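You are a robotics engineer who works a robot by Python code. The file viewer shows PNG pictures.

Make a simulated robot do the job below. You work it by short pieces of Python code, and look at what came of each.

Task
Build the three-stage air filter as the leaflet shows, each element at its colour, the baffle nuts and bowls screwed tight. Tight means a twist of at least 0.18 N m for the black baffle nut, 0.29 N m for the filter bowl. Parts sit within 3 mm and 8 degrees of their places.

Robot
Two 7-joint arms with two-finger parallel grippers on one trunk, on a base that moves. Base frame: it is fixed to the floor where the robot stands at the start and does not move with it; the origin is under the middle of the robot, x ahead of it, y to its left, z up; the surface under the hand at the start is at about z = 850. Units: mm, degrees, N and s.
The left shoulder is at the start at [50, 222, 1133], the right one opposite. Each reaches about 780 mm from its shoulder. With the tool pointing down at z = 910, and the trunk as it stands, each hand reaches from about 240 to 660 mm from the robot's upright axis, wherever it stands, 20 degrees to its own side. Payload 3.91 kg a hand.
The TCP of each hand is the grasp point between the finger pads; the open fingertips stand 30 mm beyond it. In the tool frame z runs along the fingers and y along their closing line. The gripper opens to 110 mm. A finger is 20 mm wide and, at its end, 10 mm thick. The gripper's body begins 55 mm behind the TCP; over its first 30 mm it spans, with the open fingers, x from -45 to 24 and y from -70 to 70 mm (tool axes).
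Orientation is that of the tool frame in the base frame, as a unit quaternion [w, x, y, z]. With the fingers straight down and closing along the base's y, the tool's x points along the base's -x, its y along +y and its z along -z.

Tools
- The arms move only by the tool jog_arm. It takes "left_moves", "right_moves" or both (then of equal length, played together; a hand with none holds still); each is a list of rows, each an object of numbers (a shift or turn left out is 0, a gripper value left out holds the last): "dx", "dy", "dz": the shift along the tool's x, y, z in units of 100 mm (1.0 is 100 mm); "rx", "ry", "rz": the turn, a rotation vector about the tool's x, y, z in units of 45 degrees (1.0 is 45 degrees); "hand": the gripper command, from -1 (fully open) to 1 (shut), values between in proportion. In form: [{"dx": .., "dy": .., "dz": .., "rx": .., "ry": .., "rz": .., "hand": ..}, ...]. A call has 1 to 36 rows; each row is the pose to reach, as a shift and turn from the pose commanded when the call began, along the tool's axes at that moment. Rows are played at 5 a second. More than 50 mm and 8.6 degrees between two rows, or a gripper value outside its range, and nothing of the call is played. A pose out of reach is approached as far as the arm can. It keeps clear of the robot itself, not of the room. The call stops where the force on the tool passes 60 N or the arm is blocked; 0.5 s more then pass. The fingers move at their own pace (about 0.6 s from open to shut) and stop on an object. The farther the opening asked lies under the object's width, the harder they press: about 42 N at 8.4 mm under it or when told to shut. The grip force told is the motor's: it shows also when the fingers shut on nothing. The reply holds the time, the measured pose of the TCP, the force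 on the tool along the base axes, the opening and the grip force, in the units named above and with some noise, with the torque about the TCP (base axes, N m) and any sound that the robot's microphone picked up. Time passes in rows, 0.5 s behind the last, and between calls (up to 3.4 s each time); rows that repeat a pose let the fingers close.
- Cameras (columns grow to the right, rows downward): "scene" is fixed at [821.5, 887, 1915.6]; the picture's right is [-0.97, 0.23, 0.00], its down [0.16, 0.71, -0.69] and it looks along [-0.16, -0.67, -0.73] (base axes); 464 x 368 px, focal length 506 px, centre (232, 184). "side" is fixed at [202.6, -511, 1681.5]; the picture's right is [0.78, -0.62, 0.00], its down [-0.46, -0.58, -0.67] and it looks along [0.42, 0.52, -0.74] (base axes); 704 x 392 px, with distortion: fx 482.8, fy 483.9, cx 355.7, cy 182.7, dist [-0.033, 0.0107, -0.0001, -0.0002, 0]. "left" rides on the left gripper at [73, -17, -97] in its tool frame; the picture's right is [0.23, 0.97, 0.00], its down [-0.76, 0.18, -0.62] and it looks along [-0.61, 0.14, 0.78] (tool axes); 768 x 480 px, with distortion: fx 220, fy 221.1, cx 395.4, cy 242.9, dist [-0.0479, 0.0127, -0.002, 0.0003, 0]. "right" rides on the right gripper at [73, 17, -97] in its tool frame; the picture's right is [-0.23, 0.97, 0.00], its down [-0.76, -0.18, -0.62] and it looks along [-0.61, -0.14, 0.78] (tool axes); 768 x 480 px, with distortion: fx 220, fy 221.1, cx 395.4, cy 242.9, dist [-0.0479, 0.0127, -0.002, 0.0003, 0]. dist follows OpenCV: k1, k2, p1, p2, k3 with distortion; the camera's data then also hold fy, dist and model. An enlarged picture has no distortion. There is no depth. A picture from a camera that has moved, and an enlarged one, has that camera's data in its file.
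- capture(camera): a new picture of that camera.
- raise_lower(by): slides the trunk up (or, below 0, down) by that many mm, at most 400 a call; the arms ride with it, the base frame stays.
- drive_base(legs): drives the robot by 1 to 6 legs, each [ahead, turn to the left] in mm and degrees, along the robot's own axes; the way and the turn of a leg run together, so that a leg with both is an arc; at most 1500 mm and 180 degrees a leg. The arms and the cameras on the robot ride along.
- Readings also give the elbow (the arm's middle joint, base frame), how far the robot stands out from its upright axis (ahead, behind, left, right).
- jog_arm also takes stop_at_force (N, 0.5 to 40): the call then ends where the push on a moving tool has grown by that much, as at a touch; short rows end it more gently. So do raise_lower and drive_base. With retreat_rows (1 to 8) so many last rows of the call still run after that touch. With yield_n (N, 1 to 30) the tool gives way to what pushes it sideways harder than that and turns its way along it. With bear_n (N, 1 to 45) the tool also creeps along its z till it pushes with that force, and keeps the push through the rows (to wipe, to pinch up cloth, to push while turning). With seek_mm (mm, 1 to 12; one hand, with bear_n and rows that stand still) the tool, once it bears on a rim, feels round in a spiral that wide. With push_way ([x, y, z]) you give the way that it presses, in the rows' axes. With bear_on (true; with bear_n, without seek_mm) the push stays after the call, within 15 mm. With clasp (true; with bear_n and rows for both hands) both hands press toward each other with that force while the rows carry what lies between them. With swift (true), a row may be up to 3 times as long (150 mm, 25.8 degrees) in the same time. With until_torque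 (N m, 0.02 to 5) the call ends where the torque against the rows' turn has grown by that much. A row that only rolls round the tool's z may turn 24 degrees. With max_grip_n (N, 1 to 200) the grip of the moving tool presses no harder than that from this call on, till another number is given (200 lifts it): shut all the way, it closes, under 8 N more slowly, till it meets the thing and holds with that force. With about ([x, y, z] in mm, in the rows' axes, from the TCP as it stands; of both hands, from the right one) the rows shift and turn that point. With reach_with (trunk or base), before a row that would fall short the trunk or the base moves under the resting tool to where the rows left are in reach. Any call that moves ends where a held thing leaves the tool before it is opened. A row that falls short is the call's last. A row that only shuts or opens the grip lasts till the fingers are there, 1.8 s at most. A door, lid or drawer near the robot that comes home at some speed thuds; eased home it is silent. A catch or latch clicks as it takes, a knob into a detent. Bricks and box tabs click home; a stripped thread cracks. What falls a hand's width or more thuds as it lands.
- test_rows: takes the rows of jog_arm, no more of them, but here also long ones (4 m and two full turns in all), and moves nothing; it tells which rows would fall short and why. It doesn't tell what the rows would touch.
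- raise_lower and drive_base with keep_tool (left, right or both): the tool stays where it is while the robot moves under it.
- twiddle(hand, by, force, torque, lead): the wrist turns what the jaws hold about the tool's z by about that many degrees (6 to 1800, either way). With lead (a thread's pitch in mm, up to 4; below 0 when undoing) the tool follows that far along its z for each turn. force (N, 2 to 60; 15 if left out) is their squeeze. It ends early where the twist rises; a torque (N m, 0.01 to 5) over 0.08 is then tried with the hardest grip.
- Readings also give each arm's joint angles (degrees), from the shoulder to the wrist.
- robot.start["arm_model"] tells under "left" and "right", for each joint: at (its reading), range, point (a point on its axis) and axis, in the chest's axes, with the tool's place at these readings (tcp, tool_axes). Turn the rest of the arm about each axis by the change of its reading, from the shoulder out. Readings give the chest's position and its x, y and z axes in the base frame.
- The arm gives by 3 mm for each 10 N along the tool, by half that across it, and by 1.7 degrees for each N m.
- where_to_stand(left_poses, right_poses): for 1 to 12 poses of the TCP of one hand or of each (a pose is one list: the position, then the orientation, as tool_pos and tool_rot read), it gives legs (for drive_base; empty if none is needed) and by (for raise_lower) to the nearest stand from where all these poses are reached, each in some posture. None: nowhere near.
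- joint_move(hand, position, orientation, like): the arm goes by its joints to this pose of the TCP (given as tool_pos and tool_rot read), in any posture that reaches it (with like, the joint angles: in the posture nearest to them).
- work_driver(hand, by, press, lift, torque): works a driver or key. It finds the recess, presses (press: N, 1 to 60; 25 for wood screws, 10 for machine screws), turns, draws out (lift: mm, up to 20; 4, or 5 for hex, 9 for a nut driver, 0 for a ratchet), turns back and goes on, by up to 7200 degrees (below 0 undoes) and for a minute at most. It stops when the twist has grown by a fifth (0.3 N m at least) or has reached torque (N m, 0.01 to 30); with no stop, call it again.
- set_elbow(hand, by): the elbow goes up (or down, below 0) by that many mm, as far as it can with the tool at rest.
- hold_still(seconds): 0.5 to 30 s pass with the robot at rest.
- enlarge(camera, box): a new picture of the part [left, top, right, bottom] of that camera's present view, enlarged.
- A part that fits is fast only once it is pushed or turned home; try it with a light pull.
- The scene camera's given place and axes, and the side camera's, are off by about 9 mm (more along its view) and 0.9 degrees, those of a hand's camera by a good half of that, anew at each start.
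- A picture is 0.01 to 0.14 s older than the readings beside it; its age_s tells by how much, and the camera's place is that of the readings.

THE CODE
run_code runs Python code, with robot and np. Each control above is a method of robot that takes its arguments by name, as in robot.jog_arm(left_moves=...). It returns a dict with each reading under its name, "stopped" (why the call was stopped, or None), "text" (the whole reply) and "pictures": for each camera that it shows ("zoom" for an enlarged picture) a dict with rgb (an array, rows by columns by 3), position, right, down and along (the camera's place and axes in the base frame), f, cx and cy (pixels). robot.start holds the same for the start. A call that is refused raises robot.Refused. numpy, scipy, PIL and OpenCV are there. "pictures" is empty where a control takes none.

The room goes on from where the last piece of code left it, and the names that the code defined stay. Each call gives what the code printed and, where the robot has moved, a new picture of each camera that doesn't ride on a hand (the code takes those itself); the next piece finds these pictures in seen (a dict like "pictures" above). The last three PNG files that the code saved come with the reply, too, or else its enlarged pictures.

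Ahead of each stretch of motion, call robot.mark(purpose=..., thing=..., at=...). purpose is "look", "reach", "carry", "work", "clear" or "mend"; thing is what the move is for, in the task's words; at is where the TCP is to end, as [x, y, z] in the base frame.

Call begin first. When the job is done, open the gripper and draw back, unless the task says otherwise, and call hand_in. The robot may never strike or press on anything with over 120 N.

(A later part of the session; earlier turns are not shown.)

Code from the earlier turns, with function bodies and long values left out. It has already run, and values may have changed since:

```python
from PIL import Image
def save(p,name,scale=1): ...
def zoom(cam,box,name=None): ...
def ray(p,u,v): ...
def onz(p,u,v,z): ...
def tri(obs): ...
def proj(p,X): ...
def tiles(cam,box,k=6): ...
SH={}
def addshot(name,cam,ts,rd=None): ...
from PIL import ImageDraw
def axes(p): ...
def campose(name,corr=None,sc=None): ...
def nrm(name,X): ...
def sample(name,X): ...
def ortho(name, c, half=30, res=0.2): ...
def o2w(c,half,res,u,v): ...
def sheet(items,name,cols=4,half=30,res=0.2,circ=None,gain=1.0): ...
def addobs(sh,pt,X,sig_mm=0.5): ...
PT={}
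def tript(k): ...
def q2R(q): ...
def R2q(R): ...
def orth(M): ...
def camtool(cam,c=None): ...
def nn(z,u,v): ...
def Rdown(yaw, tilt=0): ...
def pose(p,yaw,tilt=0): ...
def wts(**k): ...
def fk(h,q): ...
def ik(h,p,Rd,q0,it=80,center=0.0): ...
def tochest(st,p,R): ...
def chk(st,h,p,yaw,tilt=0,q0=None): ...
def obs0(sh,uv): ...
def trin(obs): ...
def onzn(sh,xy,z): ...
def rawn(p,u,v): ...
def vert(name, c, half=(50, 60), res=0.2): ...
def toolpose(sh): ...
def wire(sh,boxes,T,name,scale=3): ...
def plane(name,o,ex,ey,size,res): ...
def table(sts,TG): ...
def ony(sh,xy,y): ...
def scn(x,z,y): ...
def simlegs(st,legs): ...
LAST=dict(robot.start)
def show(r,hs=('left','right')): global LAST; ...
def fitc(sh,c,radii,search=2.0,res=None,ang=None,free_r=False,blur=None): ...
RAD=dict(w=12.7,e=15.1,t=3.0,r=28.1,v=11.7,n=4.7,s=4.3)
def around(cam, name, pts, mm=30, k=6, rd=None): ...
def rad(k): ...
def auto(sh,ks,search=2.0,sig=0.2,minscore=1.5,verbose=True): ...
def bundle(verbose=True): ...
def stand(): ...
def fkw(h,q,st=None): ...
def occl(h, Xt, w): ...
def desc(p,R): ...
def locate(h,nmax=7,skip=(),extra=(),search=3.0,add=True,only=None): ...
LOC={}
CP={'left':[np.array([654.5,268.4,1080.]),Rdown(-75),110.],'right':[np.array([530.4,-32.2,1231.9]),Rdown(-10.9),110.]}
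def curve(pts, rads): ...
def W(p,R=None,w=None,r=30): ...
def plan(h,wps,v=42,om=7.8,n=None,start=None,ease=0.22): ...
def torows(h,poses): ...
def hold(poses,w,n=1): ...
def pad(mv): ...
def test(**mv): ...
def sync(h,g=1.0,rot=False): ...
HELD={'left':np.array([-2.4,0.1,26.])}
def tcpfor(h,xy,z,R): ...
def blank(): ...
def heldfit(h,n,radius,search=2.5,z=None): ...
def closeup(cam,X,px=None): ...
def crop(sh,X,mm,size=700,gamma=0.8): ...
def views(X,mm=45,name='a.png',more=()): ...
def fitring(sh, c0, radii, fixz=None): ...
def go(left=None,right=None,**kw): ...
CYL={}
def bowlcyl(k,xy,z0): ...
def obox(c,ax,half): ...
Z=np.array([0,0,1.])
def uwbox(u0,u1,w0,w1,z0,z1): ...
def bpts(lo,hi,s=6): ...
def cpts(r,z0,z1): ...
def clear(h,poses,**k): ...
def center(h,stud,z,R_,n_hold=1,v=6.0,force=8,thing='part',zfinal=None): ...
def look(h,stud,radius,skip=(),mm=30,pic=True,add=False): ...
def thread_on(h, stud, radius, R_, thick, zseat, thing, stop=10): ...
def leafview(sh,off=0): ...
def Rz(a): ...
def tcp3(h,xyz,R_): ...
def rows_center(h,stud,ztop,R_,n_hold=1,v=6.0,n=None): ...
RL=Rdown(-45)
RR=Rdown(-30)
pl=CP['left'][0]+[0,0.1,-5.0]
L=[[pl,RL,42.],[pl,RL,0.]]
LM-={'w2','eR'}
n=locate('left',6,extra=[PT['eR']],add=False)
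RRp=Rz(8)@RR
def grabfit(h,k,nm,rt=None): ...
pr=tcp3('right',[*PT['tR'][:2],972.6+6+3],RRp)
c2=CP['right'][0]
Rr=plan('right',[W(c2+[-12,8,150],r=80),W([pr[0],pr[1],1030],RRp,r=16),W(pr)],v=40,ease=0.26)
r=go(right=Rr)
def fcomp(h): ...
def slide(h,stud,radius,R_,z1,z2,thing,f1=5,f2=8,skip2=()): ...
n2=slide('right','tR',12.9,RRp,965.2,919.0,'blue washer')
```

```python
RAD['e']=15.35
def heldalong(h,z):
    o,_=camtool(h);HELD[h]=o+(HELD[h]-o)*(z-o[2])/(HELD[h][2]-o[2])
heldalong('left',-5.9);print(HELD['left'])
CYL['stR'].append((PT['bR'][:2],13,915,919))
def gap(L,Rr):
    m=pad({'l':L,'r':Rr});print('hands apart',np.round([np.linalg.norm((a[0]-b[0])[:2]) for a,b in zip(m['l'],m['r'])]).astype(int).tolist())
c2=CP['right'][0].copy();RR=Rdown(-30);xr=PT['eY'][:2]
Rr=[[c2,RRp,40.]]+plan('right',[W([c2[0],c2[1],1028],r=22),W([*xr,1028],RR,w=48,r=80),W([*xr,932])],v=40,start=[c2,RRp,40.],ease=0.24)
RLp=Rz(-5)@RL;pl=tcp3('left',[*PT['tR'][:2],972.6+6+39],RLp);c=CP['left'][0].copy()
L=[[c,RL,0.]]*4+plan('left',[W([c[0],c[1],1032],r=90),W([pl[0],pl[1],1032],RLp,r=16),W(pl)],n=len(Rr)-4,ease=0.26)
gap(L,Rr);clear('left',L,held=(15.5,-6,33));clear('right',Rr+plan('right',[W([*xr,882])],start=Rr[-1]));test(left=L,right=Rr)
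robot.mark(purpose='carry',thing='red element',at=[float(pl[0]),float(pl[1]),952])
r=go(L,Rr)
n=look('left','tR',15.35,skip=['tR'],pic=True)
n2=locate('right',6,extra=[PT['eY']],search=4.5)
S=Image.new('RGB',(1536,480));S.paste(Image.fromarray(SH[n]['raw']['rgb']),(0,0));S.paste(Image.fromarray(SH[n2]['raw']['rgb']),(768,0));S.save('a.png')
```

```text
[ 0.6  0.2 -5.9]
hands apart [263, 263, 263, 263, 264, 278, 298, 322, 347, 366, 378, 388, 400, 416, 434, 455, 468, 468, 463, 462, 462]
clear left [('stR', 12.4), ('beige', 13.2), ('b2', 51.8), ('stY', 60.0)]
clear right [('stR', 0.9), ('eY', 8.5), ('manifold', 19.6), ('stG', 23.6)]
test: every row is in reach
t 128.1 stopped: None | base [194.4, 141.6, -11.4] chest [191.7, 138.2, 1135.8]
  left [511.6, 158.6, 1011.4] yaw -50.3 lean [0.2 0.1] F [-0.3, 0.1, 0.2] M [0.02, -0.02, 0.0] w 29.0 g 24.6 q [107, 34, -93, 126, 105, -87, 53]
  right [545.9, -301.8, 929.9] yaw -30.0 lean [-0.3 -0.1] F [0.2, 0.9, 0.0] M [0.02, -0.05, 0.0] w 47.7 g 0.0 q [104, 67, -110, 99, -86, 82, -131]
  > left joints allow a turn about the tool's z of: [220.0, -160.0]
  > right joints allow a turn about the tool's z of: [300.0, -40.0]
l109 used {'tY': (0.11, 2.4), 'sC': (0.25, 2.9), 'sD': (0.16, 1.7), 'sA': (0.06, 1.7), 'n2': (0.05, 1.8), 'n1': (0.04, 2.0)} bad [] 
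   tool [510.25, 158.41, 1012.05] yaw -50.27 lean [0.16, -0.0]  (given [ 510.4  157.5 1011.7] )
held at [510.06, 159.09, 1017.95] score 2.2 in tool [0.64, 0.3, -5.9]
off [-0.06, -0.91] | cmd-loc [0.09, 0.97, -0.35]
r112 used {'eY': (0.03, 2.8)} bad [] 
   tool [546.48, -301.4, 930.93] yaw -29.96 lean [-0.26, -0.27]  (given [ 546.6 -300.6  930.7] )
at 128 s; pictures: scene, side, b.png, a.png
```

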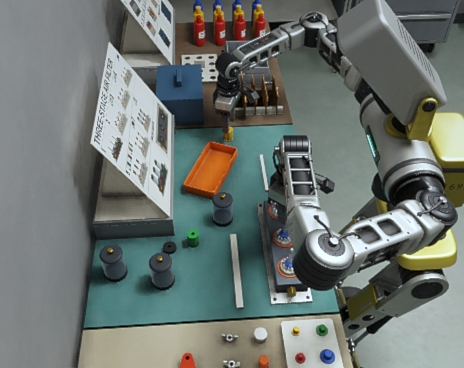

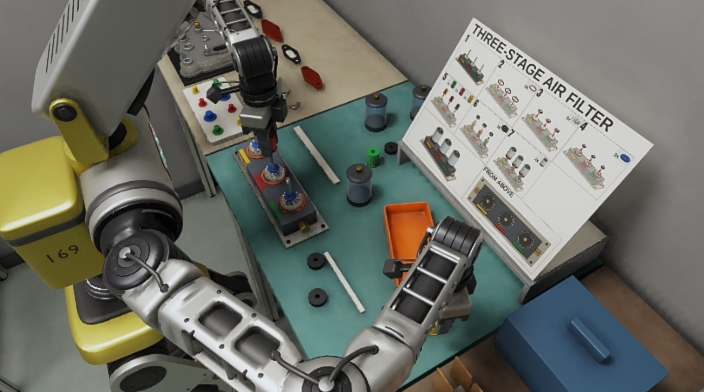

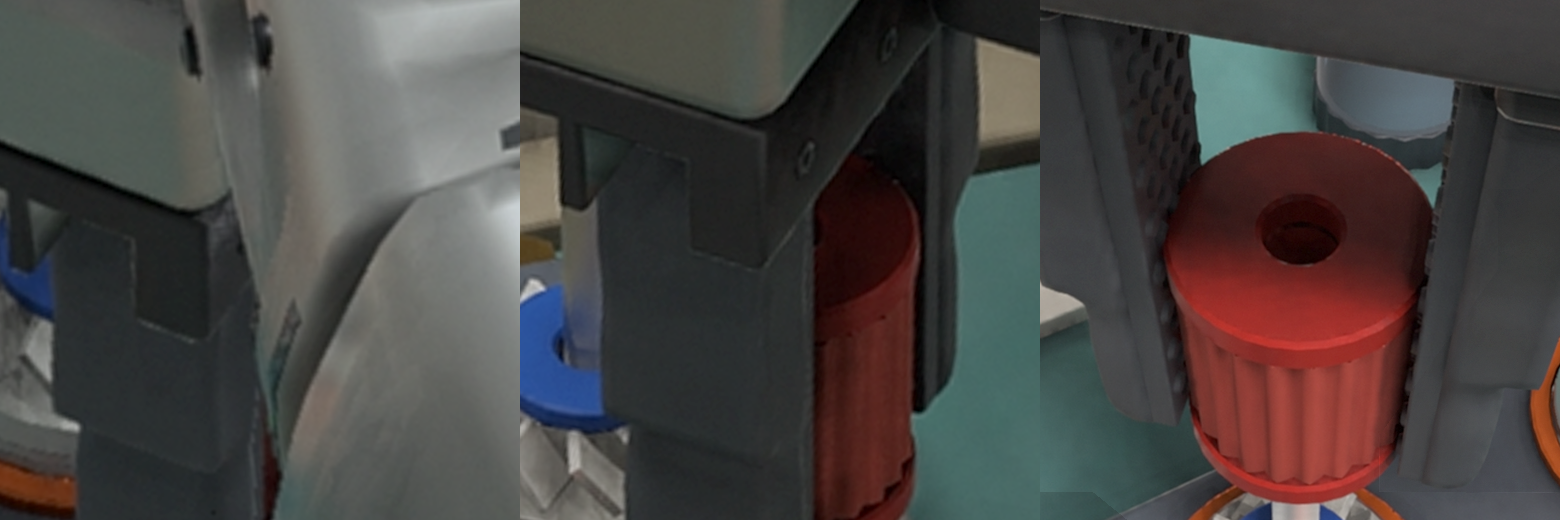

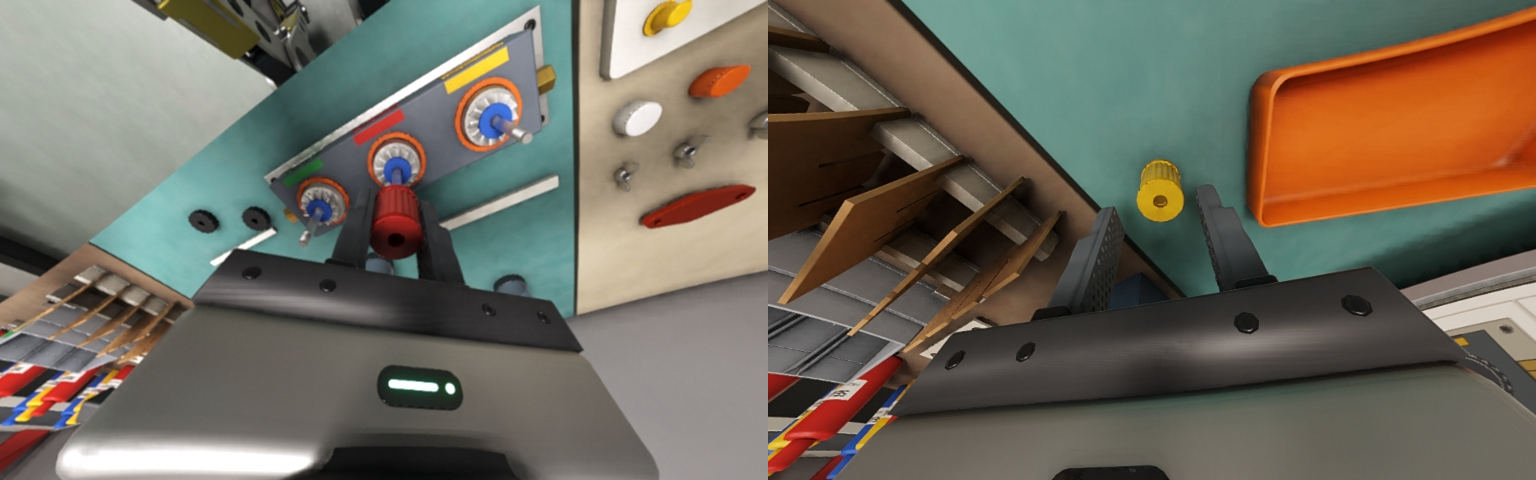

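```python
n=slide('left','tR',15.35,RLp,1001.5,957.6,'red element',f1=6,f2=10,skip2=['tR'])
ns=views(PT['bR']+[0,0,35],45,'b.png',more=[n])
```

```text
t 129.8 stopped: None | base [194.4, 141.6, -11.4] chest [191.7, 137.9, 1135.8]
  left [510.0, 160.7, 994.3] yaw -50.2 lean [ 0.2 -0.1] F [1.1, -2.6, 0.3] M [-0.08, -0.01, -0.01] w 29.0 g 24.6 q [105, 34, -94, 127, 102, -86, 53]
  > left joints allow a turn about the tool's z of: [220.0, -120.0]
l113 used {'tY': (0.1, 2.3), 'sC': (0.23, 2.9), 'sD': (0.13, 1.5), 'sA': (0.06, 1.8), 'n2': (0.05, 1.8), 'n1': (0.07, 2.0)} bad [] 
   tool [509.6, 160.38, 996.13] yaw -50.14 lean [0.21, -0.11]  (given [510.6 158.9 996.6] )
held at [509.4, 160.98, 1002.02] score 2.5 in tool [0.57, 0.25, -5.9]
off [-0.72, 0.98] | cmd-loc [0.71, -1.06, -0.53]
t 132.7 stopped: None | base [194.4, 141.6, -11.4] chest [191.4, 137.9, 1135.9]
  left [510.0, 159.4, 952.6] yaw -50.2 lean [0.3 0. ] F [-0.3, -1.3, 5.0] M [0.0, 0.02, -0.02] w 29.0 g 24.4 q [100, 34, -98, 128, 95, -83, 54]
  > left joints allow a turn about the tool's z of: [220.0, -120.0]
l114 used {'tY': (0.03, 2.1), 'sA': (0.07, 1.7), 'n2': (0.05, 1.9), 'n1': (0.04, 2.0)} bad [] 
   tool [510.64, 160.02, 954.1] yaw -50.12 lean [0.3, -0.11]  (given [510.6 158.8 954.6] )
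held at [510.45, 160.61, 960.0] score 2.3 in tool [0.55, 0.25, -5.9]
off [0.33, 0.61] | cmd-loc [-0.35, -0.61, -2.4]
at 133 s; pictures: scene, side, b.png
```

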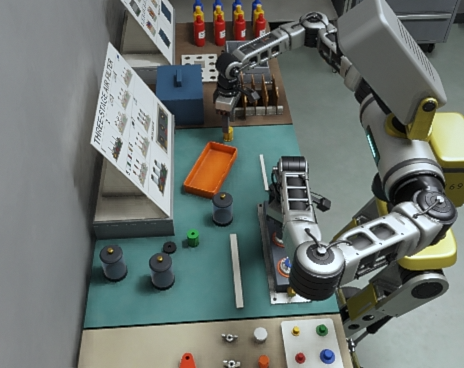

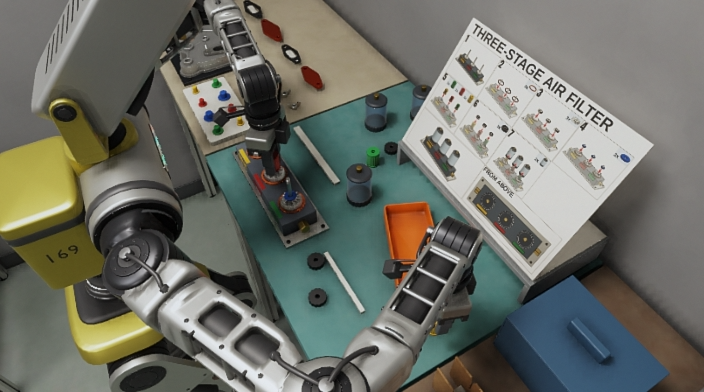

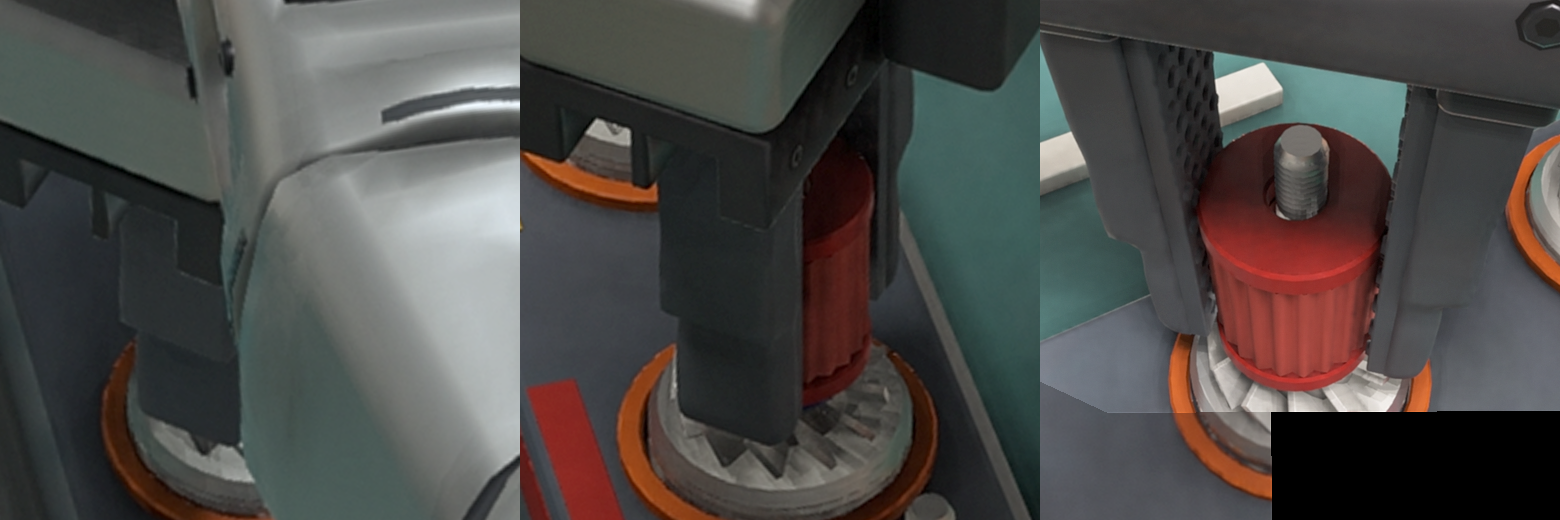

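```python
def zfit(shots,c,r,zs,ang=None):
    for z in zs:
        o=[fitc(s,np.r_[c[:2],z],r,2.0,ang=ang) for s in shots];print(z,[((X-c)[:2].round(2).tolist(),round(float(s),1)) for X,s in o])
print('washer Y (l109,r106)');zfit(['l109','r106','l114'],PT['bY'],12.9,[918,919,920])
print('washer G');g1=closeup('side',PT['bG']);zfit(['l109','r106',g1],PT['bG'],12.9,[918,919,920])
# heights along the front of the element, in the upright plane at its near rim
def front(sh,c,r_,z0,z1,res=0.06,hw=8):
    o,_=campose(sh);d=np.array(c,float)-o;d[2]=0;d/=np.linalg.norm(d);rt=np.array([d[1],-d[0],0])
    a=np.arange(-hw,hw,res)/r_;z=np.arange(z1,z0,-res)
    X=np.r_[c[:2],0]+r_*(-np.cos(a)[None,:,None]*d+np.sin(a)[None,:,None]*rt)+z[:,None,None]*Z
    im=Image.fromarray((255*(sample(sh,X)/255.)**0.7).astype(np.uint8));dr=ImageDraw.Draw(im)
    for k in range(int(z0),int(z1)+1):
        dr.line([(0,(z1-k)/res),(12 if k%5==0 else 5,(z1-k)/res)],fill='yellow')
        if k%5==0: dr.text((14,(z1-k)/res-5),str(k),fill='yellow')
    return im
X=LOC['left'][0]+LOC['left'][1]@HELD['left']
ims=[front(n,X,15.5,912,965),front(ns[1],X,15.5,912,965),front('l102',PT['eR'],15.5,840,893),front('l109',PT['bY'],13,902,955),front('l109',PT['bY'],4,927,980,hw=6)]
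S=Image.new('RGB',(sum(i.width for i in ims),ims[0].height));x=0
for i in ims: S.paste(i,(x,0));x+=i.width
S.save('a.png')
```

```text
washer Y (l109,r106)
918 [([0.17, -0.0], 2.4), ([0.2, 0.07], 2.4), ([0.46, 0.17], 2.2)]
919 [([-0.21, -0.25], 2.5), ([-0.18, -0.23], 2.6), ([-0.06, -0.16], 2.4)]
920 [([-0.6, -0.49], 2.5), ([-0.56, -0.5], 2.7), ([-0.59, -0.49], 2.4)]
washer G
918 [([-0.18, -0.53], 2.0), ([-0.15, -0.62], 2.0), ([0.0, 1.55], 1.9)]
919 [([-0.41, 0.15], 2.1), ([-0.35, 0.1], 2.1), ([-0.35, 0.77], 1.9)]
920 [([-0.63, 0.83], 2.1), ([-0.55, 0.84], 2.1), ([-0.75, -0.0], 1.9)]
at 133 s; pictures: a.png
```

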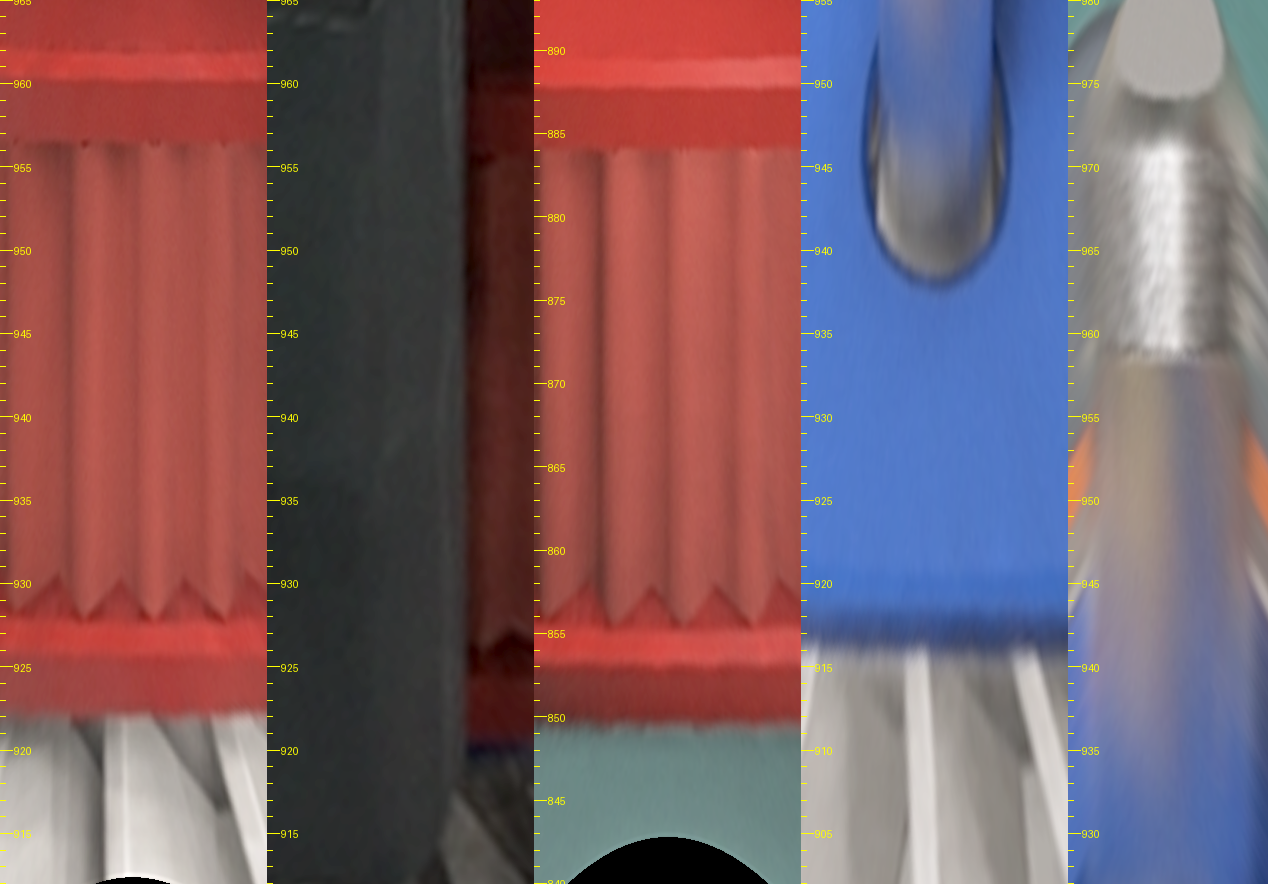

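```python
CYL['stR'].append((PT['bR'][:2],15.5,919,959))
c=CP['left'][0]+[0,0,2];xl=PT['eG'][:2]
for y in(-30,-45,-60,-75):
    RL=Rdown(y);L=[[c,RLp,44.]]+plan('left',[W([c[0],c[1],1028],r=22),W([*xl,1028],RL,w=48,r=60),W([*xl,882])],v=36,start=[c,RLp,44.],ease=0.26)
    print(y,end=' ');clear('left',L,skip=['stR','eG'])
RL=Rdown(-45);L=[[c,RLp,44.]]+plan('left',[W([c[0],c[1],1028],r=22),W([*xl,1028],RL,w=48,r=60),W([*xl,932])],v=36,start=[c,RLp,44.],ease=0.26)
test(left=L)
robot.mark(purpose='reach',thing='green element',at=[*map(float,xl),882])
r=go(L)
n=locate('left',6,extra=[PT['eG']],search=4.5);n2=locate('right',6,extra=[PT['eY']],search=4.5)
ns=views(PT['bR']+[0,0,35],45,'b.png')
ims=[front(k,PT['bR'],15.5,912,965) for k in ns]
S=Image.new('RGB',(sum(i.width for i in ims),ims[0].height));x=0
for i in ims: S.paste(i,(x,0));x+=i.width
S.save('a.png')
```

```text
-30 clear left [('standtop', 18.2), ('wallL', 18.2), ('manifold', 24.0), ('leaflet', 24.6)]
-45 clear left [('n3', 16.8), ('standtop', 18.5), ('wallL', 18.5), ('manifold', 24.0)]
-60 clear left [('n3', 11.5), ('standtop', 17.2), ('wallL', 17.2), ('leaflet', 22.8)]
-75 clear left [('n3', 10.9), ('standtop', 21.4), ('wallL', 21.4), ('manifold', 24.0)]
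test: every row is in reach
t 136.4 stopped: None | base [194.4, 141.6, -11.4] chest [190.4, 139.4, 1137.3]
  left [734.7, 84.7, 931.5] yaw -45.4 lean [-0.1  0.3] F [-0.5, -0.4, 0.4] M [0.0, -0.03, -0.01] w 47.0 g 0.0 q [92, 11, -98, 62, 96, -85, 16]
  > left joints allow a turn about the tool's z of: [180.0, -160.0]
l118 used {'b1': (0.03, 2.6), 'eG': (0.1, 2.0), 'b2': (0.06, 1.9)} bad [] 
   tool [733.86, 84.05, 932.17] yaw -45.34 lean [-0.06, 0.31]  (given [734.5  83.6 932.1] )
r119 used {'eY': (0.03, 2.8)} bad [] 
   tool [546.09, -301.4, 930.43] yaw -29.96 lean [-0.24, -0.26]  (given [ 546.3 -300.5  930.2] )
at 136 s; pictures: scene, side, b.png, a.png
```

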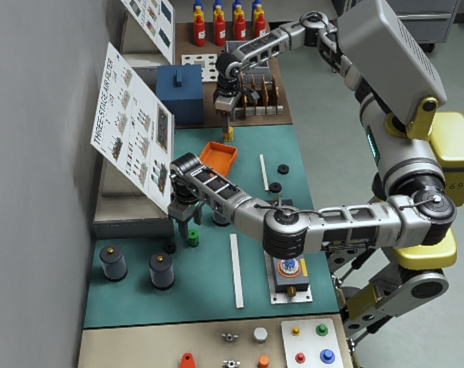

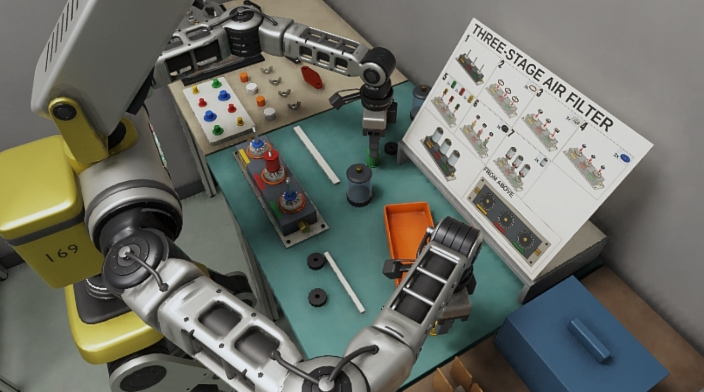

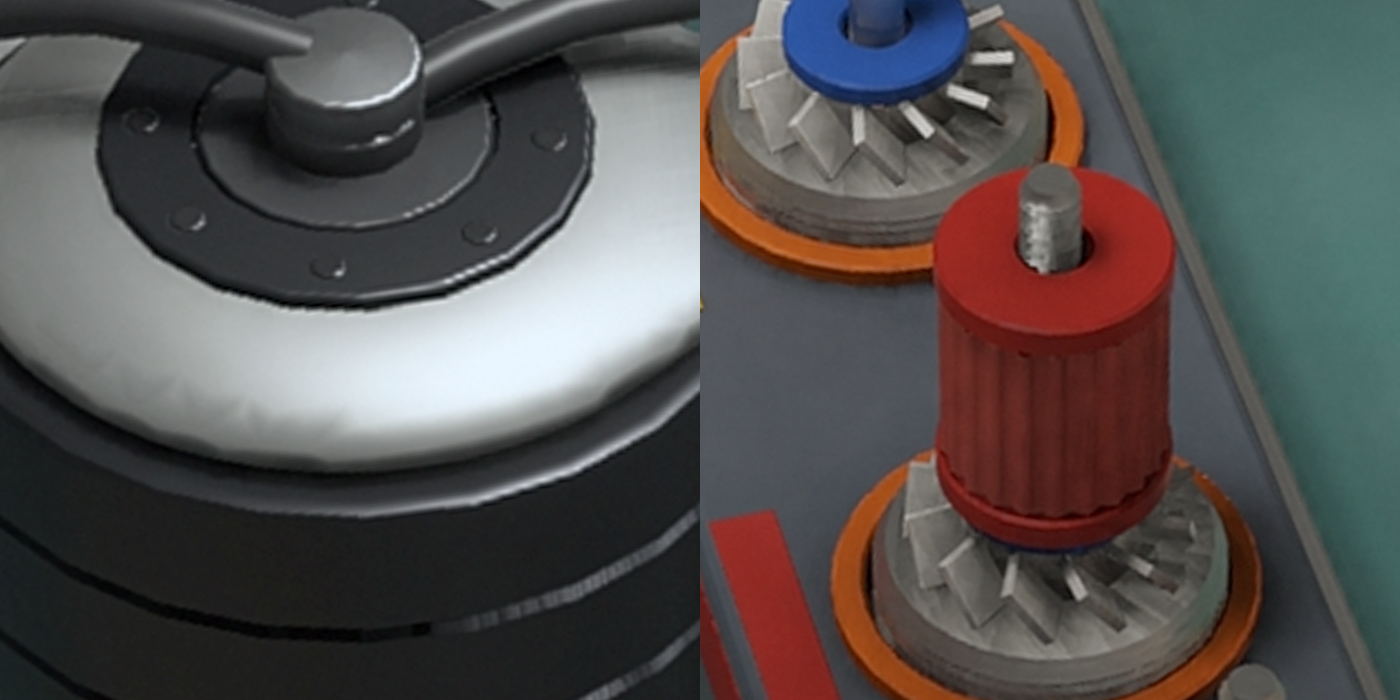

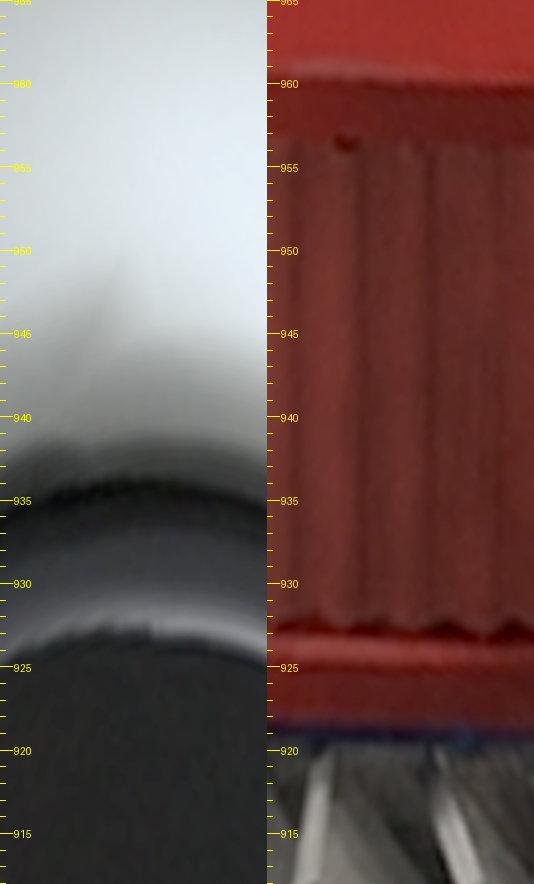

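```python
sync('left',0.9);sync('right',0.9)
gl=np.r_[xl,882.0];gr=np.r_[xr,882.0]
L=plan('left',[W([*xl,922],r=3),W(gl,w=42)],v=11);Rr=plan('right',[W([*xr,922],r=3),W(gr,w=42)],n=len(L))
robot.mark(purpose='reach',thing='green element',at=gl.tolist())
r=go(L,Rr)
n=locate('left',6,extra=[PT['eG']],add=False);n2=locate('right',6,extra=[PT['eY']],add=False)
print(CP['left'][0]-LOC['left'][0],CP['right'][0]-LOC['right'][0])
sheet([(n,PT['eG'],'eG',[15.4]),(n2,PT['eY'],'eY',[15.4])],'b.png',cols=2,half=35,res=0.12)
```

```text
t 138.1 stopped: None | base [194.4, 141.6, -11.4] chest [190.4, 139.4, 1137.7]
  left [732.1, 86.4, 881.4] yaw -45.4 lean [0.3 0.1] F [-0.2, -0.4, 0.5] M [0.01, -0.03, -0.04] w 41.6 g 0.1 q [88, 11, -101, 62, 94, -79, 17]
  right [550.3, -300.9, 883.8] yaw -30.0 lean [-0.2  0.1] F [-0.4, 0.2, 1.1] M [-0.03, 0.02, -0.01] w 42.7 g 0.1 q [97, 66, -112, 97, -89, 75, -131]
  > left joints allow a turn about the tool's z of: [180.0, -150.0]
  > right joints allow a turn about the tool's z of: [300.0, -40.0]
l122 used {'eG': (0.02, 1.8)} bad [] 
   tool [732.16, 85.92, 882.14] yaw -45.29 lean [0.26, 0.14]  (given [732.3  85.5 882.4] )
r123 used {'eY': (0.03, 2.5)} bad [] 
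   tool [548.54, -300.75, 884.2] yaw -30.07 lean [-0.2, -0.07]  (given [ 549.2 -299.7  884. ] )
[-0.4 -0.8 -0.1] [-0.7 -0.3 -2.2]
at 138 s; pictures: scene, side, b.png
```

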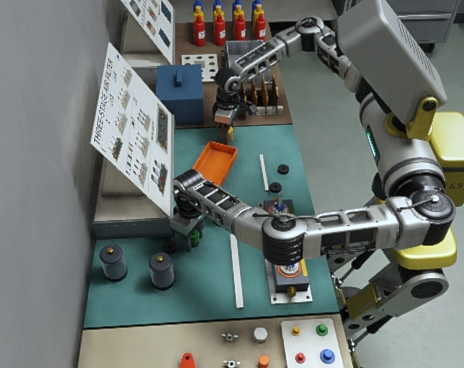

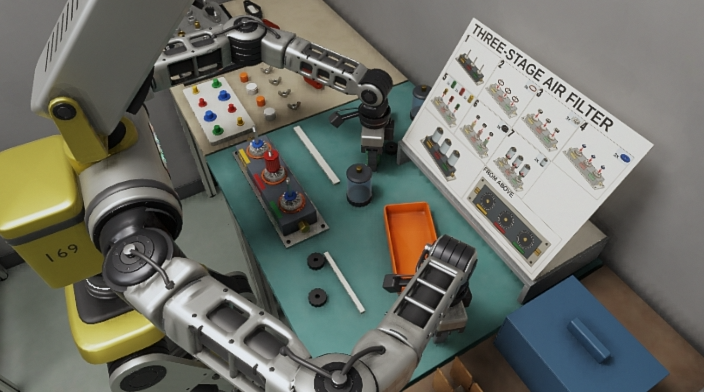

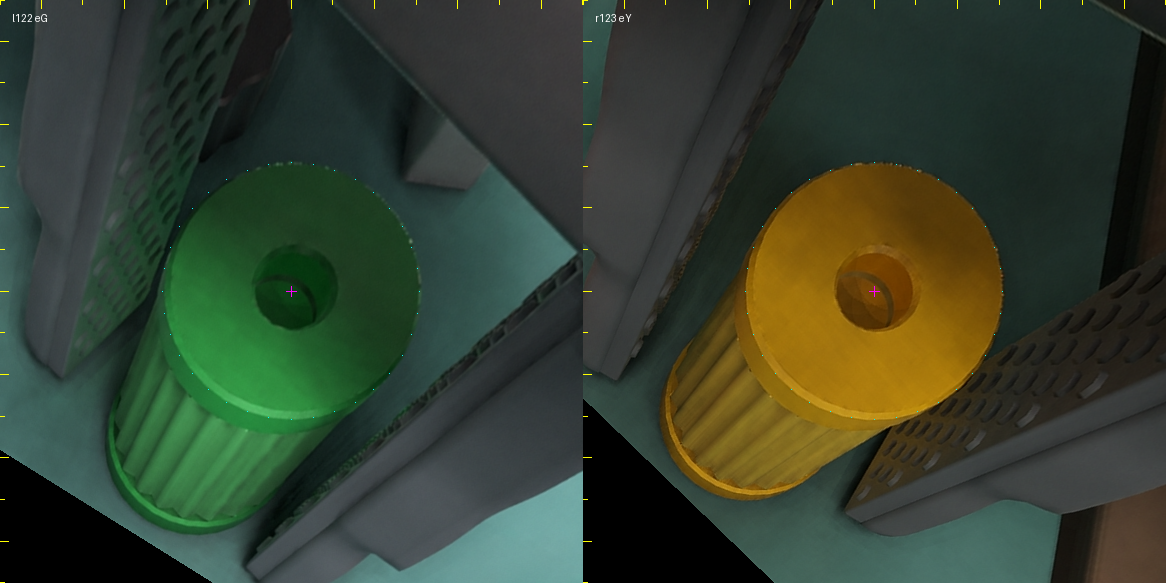

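```python
sync('left',0.8);sync('right',0.8)
L=[[gl,RL,42.],[gl,RL,0.]];Rr=[[gr,RR,42.],[gr,RR,0.]]
LM-={'eG','eY'};CYL.pop('eG');CYL.pop('eY')
r=go(L,Rr,max_grip_n=25)
assert 28<r['right_grip_width']<33 and 28<r['left_grip_width']<33
n=locate('left',6,extra=[PT['eG']],add=False);n2=locate('right',6,extra=[PT['eY']],add=False)
grabfit('left','eG',n);grabfit('right','eY',n2)
RLp=Rz(-5)@RL;pl=tcp3('left',[*PT['tG'][:2],972.6+6+39],RLp);c=CP['left'][0].copy()
L=plan('left',[W([c[0],c[1],1032],r=55),W([pl[0],pl[1],1032],RLp,r=16),W(pl)],v=36,ease=0.28)
d=clear('left',L,held=(15.5,-6,33));test(left=L);assert d>8
robot.mark(purpose='carry',thing='green element',at=[float(pl[0]),float(pl[1]),953])
r=go(L)
n=look('left','tG',15.35,skip=['tG'],pic=True)
save(SH[n]['raw'],'a.png')
```

```text
t 139.0 stopped: None | base [194.4, 141.6, -11.4] chest [190.4, 139.5, 1137.7]
  left [730.1, 86.1, 882.1] yaw -45.4 lean [0.3 0.1] F [-0.1, -0.2, 0.5] M [0.0, 0.0, 0.01] w 30.1 g 23.1 q [88, 11, -101, 62, 94, -79, 17]
  right [549.2, -300.5, 881.9] yaw -30.0 lean [-0.2  0.1] F [-0.1, 0.1, -0.4] M [0.03, -0.04, 0.0] w 29.8 g 22.4 q [97, 66, -112, 97, -89, 75, -131]
  > left joints allow a turn about the tool's z of: [180.0, -150.0]
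  > right joints allow a turn about the tool's z of: [300.0, -40.0]
l124 used {} bad [] 
   tool [731.31, 85.06, 883.35] yaw -45.32 lean [0.29, 0.25]  (given [731.3  85.1 883.4] )
r125 used {} bad [] 
   tool [549.91, -299.41, 882.43] yaw -29.94 lean [-0.16, -0.09]  (given [ 549.9 -299.4  882.4] )
left [733.3  83.9 887.5] score 1.75 r 15.592 in tool [-1.07, 0.33, -5.67]
right [ 549.7 -299.6  887.5] score 2.21 r 15.530 in tool [0.91, -0.05, -6.03]
clear left [('stG', 12.2), ('standtop', 19.9), ('wallL', 19.9), ('n3', 21.1)]
test: every row is in reach
!! left ended 5.0 mm from its aim
t 142.3 stopped: None | base [194.4, 141.6, -11.4] chest [190.9, 139.1, 1136.2]
  left [490.0, 70.5, 1011.0] yaw -50.0 lean [-0.1 -0.2] F [0.2, 0.0, 0.6] M [0.02, 0.0, 0.01] w 30.1 g 23.6 q [106, 15, -92, 114, 105, -86, 60]
  > left joints allow a turn about the tool's z of: [230.0, -150.0]
l126 used {'tR': (0.02, 2.5), 'tY': (0.01, 1.4), 'sA': (0.05, 3.2), 'n2': (0.05, 1.6), 'n1': (0.05, 1.9)} bad [] 
   tool [490.53, 71.15, 1011.56] yaw -49.87 lean [0.0, -0.11]  (given [ 491.4   70.9 1011.7] )
held at [491.56, 70.4, 1017.23] score 2.2 in tool [-1.24, 0.3, -5.67]
off [-4.13, -0.79] | cmd-loc [4.22, 0.65, 0.37]
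at 142 s; pictures: scene, side, b.png, a.png
```

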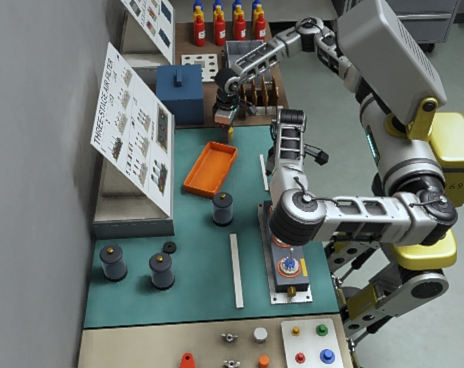

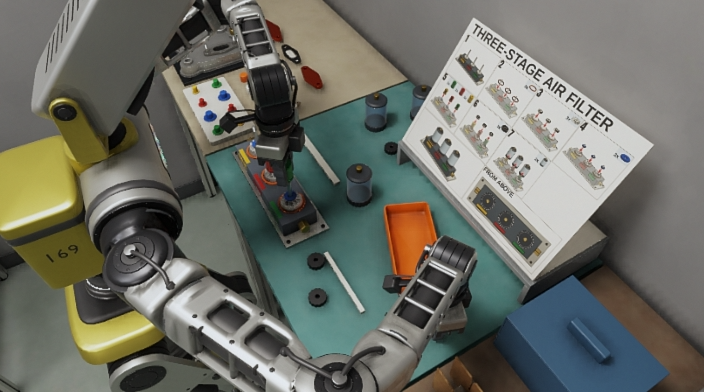

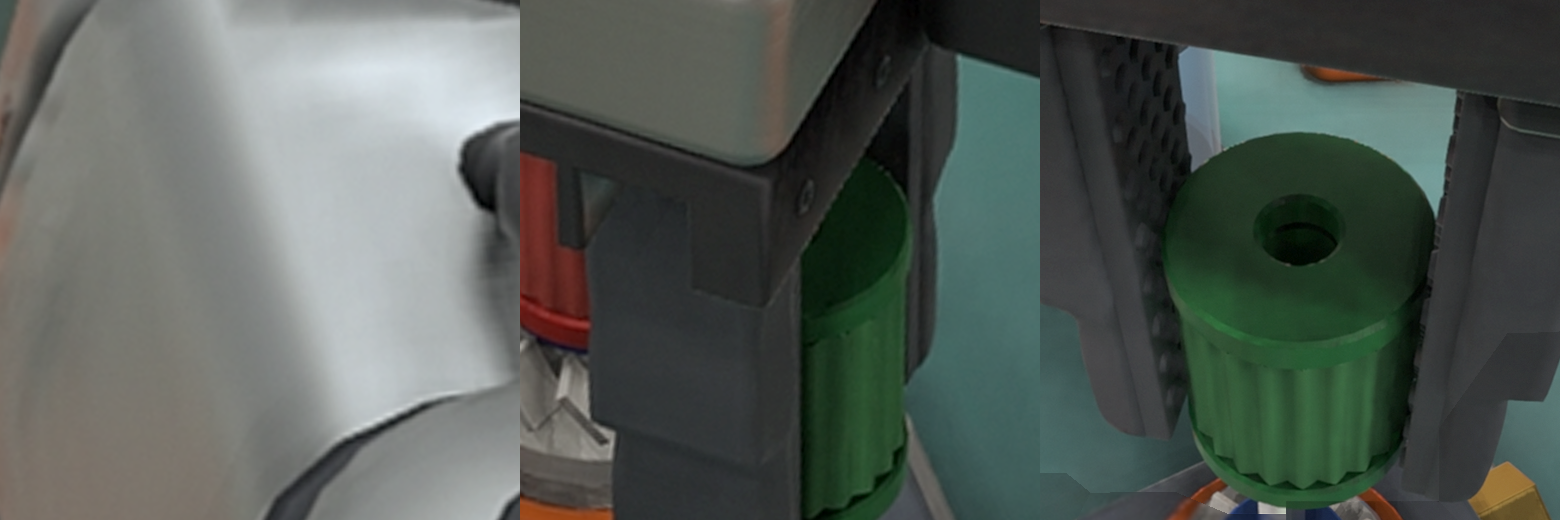

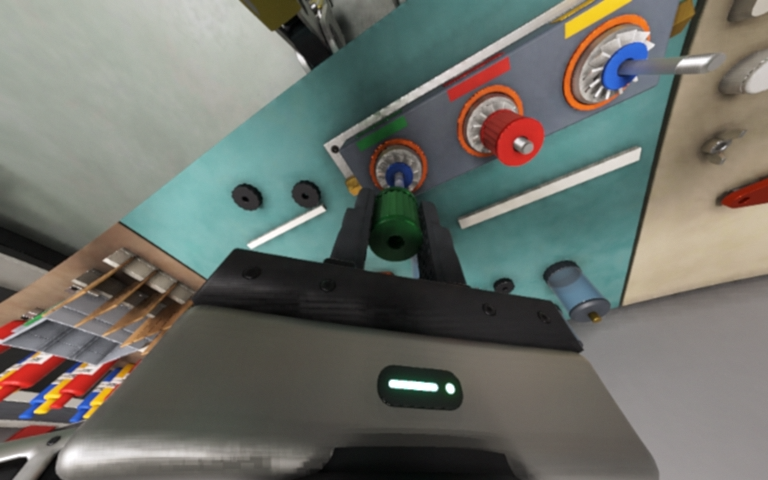

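```python
def nudge(h,stud,radius,R_,ztop):
    sync(h,0.9);p=tcp3(h,[*PT[stud][:2],ztop],R_)
    go(**{h:plan(h,[W(p)],n=2)});return look(h,stud,radius,skip=[stud],pic=False)
nudge('left','tG',15.35,RLp,972.6+3+39)
n=slide('left','tG',15.35,RLp,1001.5,958.4,'green element',f1=6,f2=10,skip2=['tG'])
ns=views(PT['bG']+[0,0,35],45,'b.png',more=[n])
```

```text
t 143.0 stopped: None | base [194.4, 141.6, -11.4] chest [190.9, 139.1, 1136.2]
  left [496.7, 73.1, 1008.2] yaw -50.1 lean [ 0.1 -0.2] F [0.6, 0.7, 0.5] M [0.0, 0.04, -0.02] w 30.1 g 23.0 q [106, 16, -92, 114, 104, -86, 59]
  > left joints allow a turn about the tool's z of: [230.0, -150.0]
l129 used {'tR': (0.08, 2.6), 'tY': (0.01, 1.4), 'sA': (0.07, 3.1), 'n2': (0.09, 1.6), 'n1': (0.08, 1.9)} bad [] 
   tool [495.74, 72.93, 1008.36] yaw -49.93 lean [0.06, -0.11]  (given [ 496.6   73.9 1008.5] )
held at [496.79, 72.2, 1014.04] score 2.1 in tool [-1.24, 0.33, -5.67]
off [1.09, 1.01] | cmd-loc [-1.07, -0.98, 0.57]
t 144.6 stopped: None | base [194.4, 141.6, -11.4] chest [190.8, 139.0, 1136.2]
  left [496.0, 73.9, 995.2] yaw -50.1 lean [ 0.2 -0.1] F [0.3, -0.1, -0.9] M [-0.01, 0.02, -0.02] w 30.1 g 22.7 q [104, 15, -93, 115, 103, -85, 60]
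  > left joints allow a turn about the tool's z of: [230.0, -150.0]
l130 used {'tR': (0.01, 2.5), 'sA': (0.07, 3.0), 'n2': (0.04, 1.6), 'n1': (0.04, 2.0)} bad [] 
   tool [494.58, 72.76, 995.95] yaw -49.93 lean [0.04, -0.13]  (given [495.5  72.  996.4] )
held at [495.64, 72.06, 1001.62] score 2.2 in tool [-1.23, 0.36, -5.67]
off [-0.05, 0.87] | cmd-loc [0.06, -0.82, -0.12]
t 147.4 stopped: None | base [194.4, 141.6, -11.4] chest [190.7, 139.1, 1136.3]
  left [495.1, 71.1, 952.6] yaw -50.1 lean [ 0.1 -0. ] F [0.6, 1.3, 3.1] M [0.03, 0.01, -0.01] w 30.1 g 23.2 q [101, 14, -99, 115, 97, -80, 61]
  > left joints allow a turn about the tool's z of: [230.0, -110.0]
l131 used {'tR': (0.03, 2.2), 'sA': (0.04, 2.6), 'n2': (0.04, 1.9), 'n1': (0.04, 2.0)} bad [] 
   tool [494.71, 71.25, 953.49] yaw -49.94 lean [0.09, -0.09]  (given [495.1  71.  955.9] )
held at [495.75, 70.51, 959.17] score 2.1 in tool [-1.25, 0.31, -5.67]
off [0.05, -0.68] | cmd-loc [-0.08, 0.65, -0.76]
at 147 s; pictures: scene, side, b.png
```

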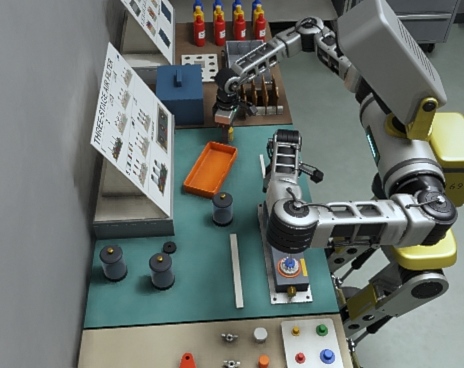

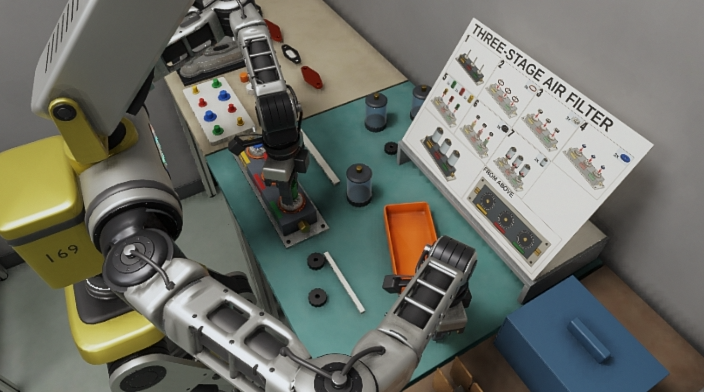

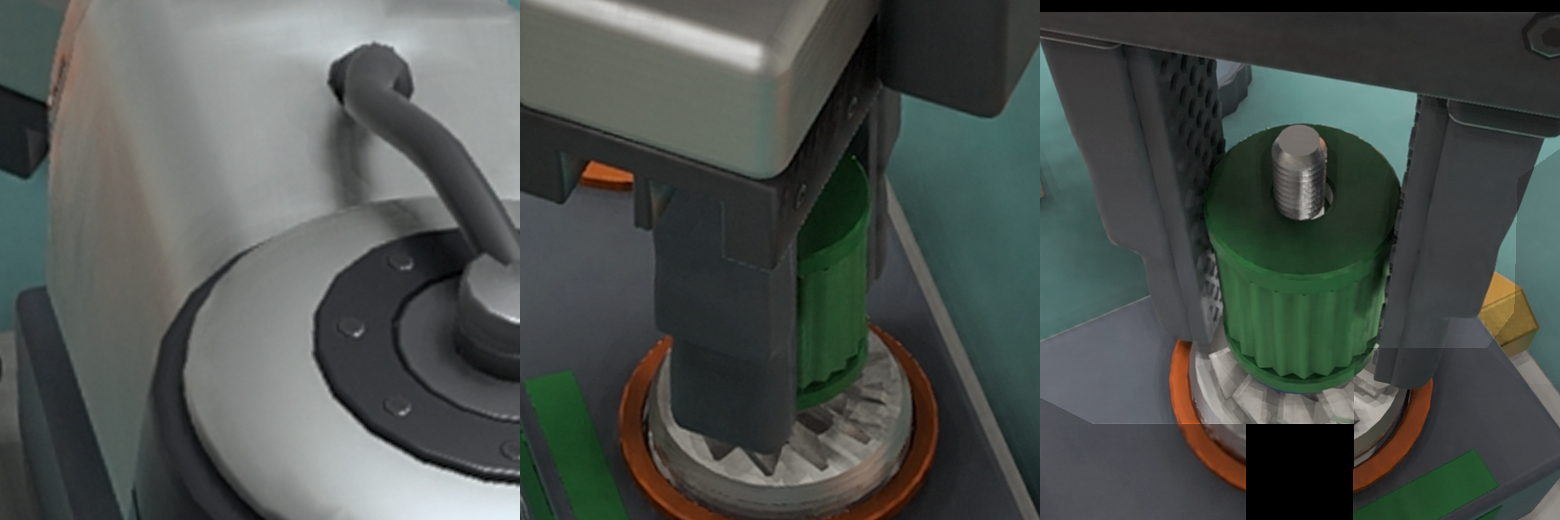

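```python
CYL['stG'].append((PT['bG'][:2],15.5,919,959))
c=CP['left'][0]+[0,0,1];RL=Rdown(-60)
L=[[c,RLp,44.]]+plan('left',[W([c[0],c[1],1030],r=22),W([700,440,1040],RL,w=50)],v=42,start=[c,RLp,44.],ease=0.24)
RRp=Rz(15)@RR;pr=tcp3('right',[*PT['tY'][:2],972.6+6+39],RRp);c2=CP['right'][0].copy()
Rr=plan('right',[W([c2[0],c2[1],1032],r=100),W([pr[0],pr[1],1032],RRp,r=16),W(pr)],v=38,ease=0.26)
gap(L,Rr);clear('left',L);clear('right',Rr,held=(15.5,-6,33));test(left=L,right=Rr+plan('right',[W(pr-[0,0,60])],v=20,start=Rr[-1]))
def segd(a,b,c,d):
    s=np.linspace(0,1,15)[:,None];return np.linalg.norm((a+(b-a)*s)[:,None]-(c+(d-c)*s)[None],axis=2).min()
def armgap(L,Rr):
    m=pad({'left':L,'right':Rr});q={h:np.array(LAST[h+'_joint angles']) for h in m};st=stand();out=[]
    for i in range(len(m['left'])):
        S={}
        for h in m:
            pc,Rc=tochest(st,m[h][i][0],m[h][i][1]);q[h],e,_=ik(h,pc,Rc,q[h]);x,R_,P=fkw(h,q[h],st)
            S[h]=[(P[1],P[3]),(P[3],P[5]),(P[5],x),(x+R_@[0,0,-105],x+R_@[60,0,-105])]
        out.append(min(segd(*a,*b) for a in S['left'] for b in S['right']))
    print('arm axes apart',np.round(out).astype(int).tolist(),{h:q[h].round(0).tolist() for h in q})
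armgap(L,Rr)
```

```text
hands apart [377, 377, 377, 377, 390, 414, 426, 428, 428, 429, 431, 434, 438, 440, 434, 418, 392, 360, 330, 305, 284, 269, 260, 259, 259]
clear left [('stG', 1.5), ('manifold', 24.7), ('stR', 28.4), ('stY', 44.4)]
clear right [('stY', 12.2), ('stR', 26.4), ('stG', 31.4), ('dividers', 32.8)]
test: every row is in reach
arm axes apart [339, 339, 337, 333, 350, 384, 398, 405, 409, 414, 420, 427, 429, 398, 367, 337, 308, 280, 255, 234, 218, 206, 199, 198, 199] {'left': [106.0, 68.0, -93.0, 92.0, 96.0, -101.0, -25.0], 'right': [110.0, -17.0, -95.0, 79.0, -69.0, 83.0, -82.0]}
at 147 s; pictures: scene, side
```

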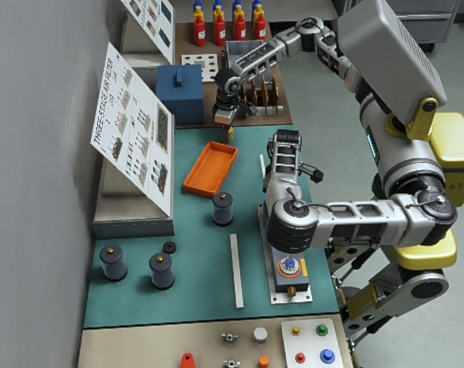

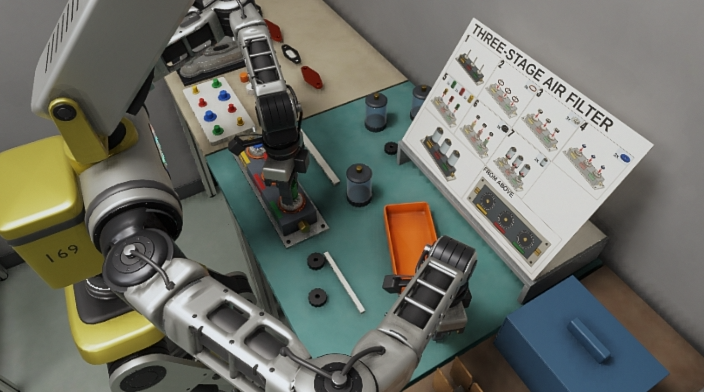

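```python
L=[[c,RLp,44.]]+plan('left',[W([c[0],c[1],1030],r=22),W([730,400,1030],RL,w=50)],v=38,start=[c,RLp,44.],ease=0.24)
armgap(L,Rr)
robot.mark(purpose='carry',thing='yellow element',at=[float(pr[0]),float(pr[1]),953])
r=go(L,Rr)
n2=look('right','tY',15.35,skip=['tY'],pic=True)
save(SH[n2]['raw'],'a.png')
```

```text
arm axes apart [339, 339, 337, 334, 339, 368, 377, 378, 378, 379, 381, 384, 388, 391, 367, 337, 308, 280, 255, 232, 214, 199, 191, 191, 191] {'left': [104.0, 60.0, -95.0, 86.0, 97.0, -98.0, -23.0], 'right': [110.0, -17.0, -95.0, 79.0, -69.0, 83.0, -82.0]}
t 152.8 stopped: None | base [194.4, 141.6, -11.4] chest [190.9, 139.0, 1136.5]
  left [732.8, 400.5, 1031.4] yaw -60.3 lean [-0.1  0.1] F [1.2, 0.6, 1.2] M [0.04, 0.01, 0.0] w 50.5 g 0.1 q [104, 59, -94, 85, 96, -99, -23]
  right [527.5, 249.7, 1011.7] yaw -14.9 lean [-0.2 -0.1] F [0.4, 0.3, -1.2] M [0.01, 0.0, -0.01] w 29.5 g 21.5 q [110, -18, -96, 79, -68, 83, -82]
  > left joints allow a turn about the tool's z of: [150.0, -190.0]
  > right joints allow a turn about the tool's z of: [130.0, -90.0]
r134 used {'tR': (0.08, 2.7), 'sC': (0.19, 4.1), 'tG': (0.07, 1.4), 'sD': (0.08, 3.1), 'sA': (0.18, 1.6), 'n2': (0.14, 1.9)} bad [] 
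   tool [527.2, 248.79, 1011.0] yaw -14.88 lean [-0.17, -0.05]  (given [ 528.7  249.2 1010.3] )
held at [526.31, 248.92, 1017.03] score 2.4 in tool [0.9, -0.12, -6.03]
off [1.74, 0.13] | cmd-loc [-1.73, -0.2, 0.57]
at 153 s; pictures: scene, side, b.png, a.png
```

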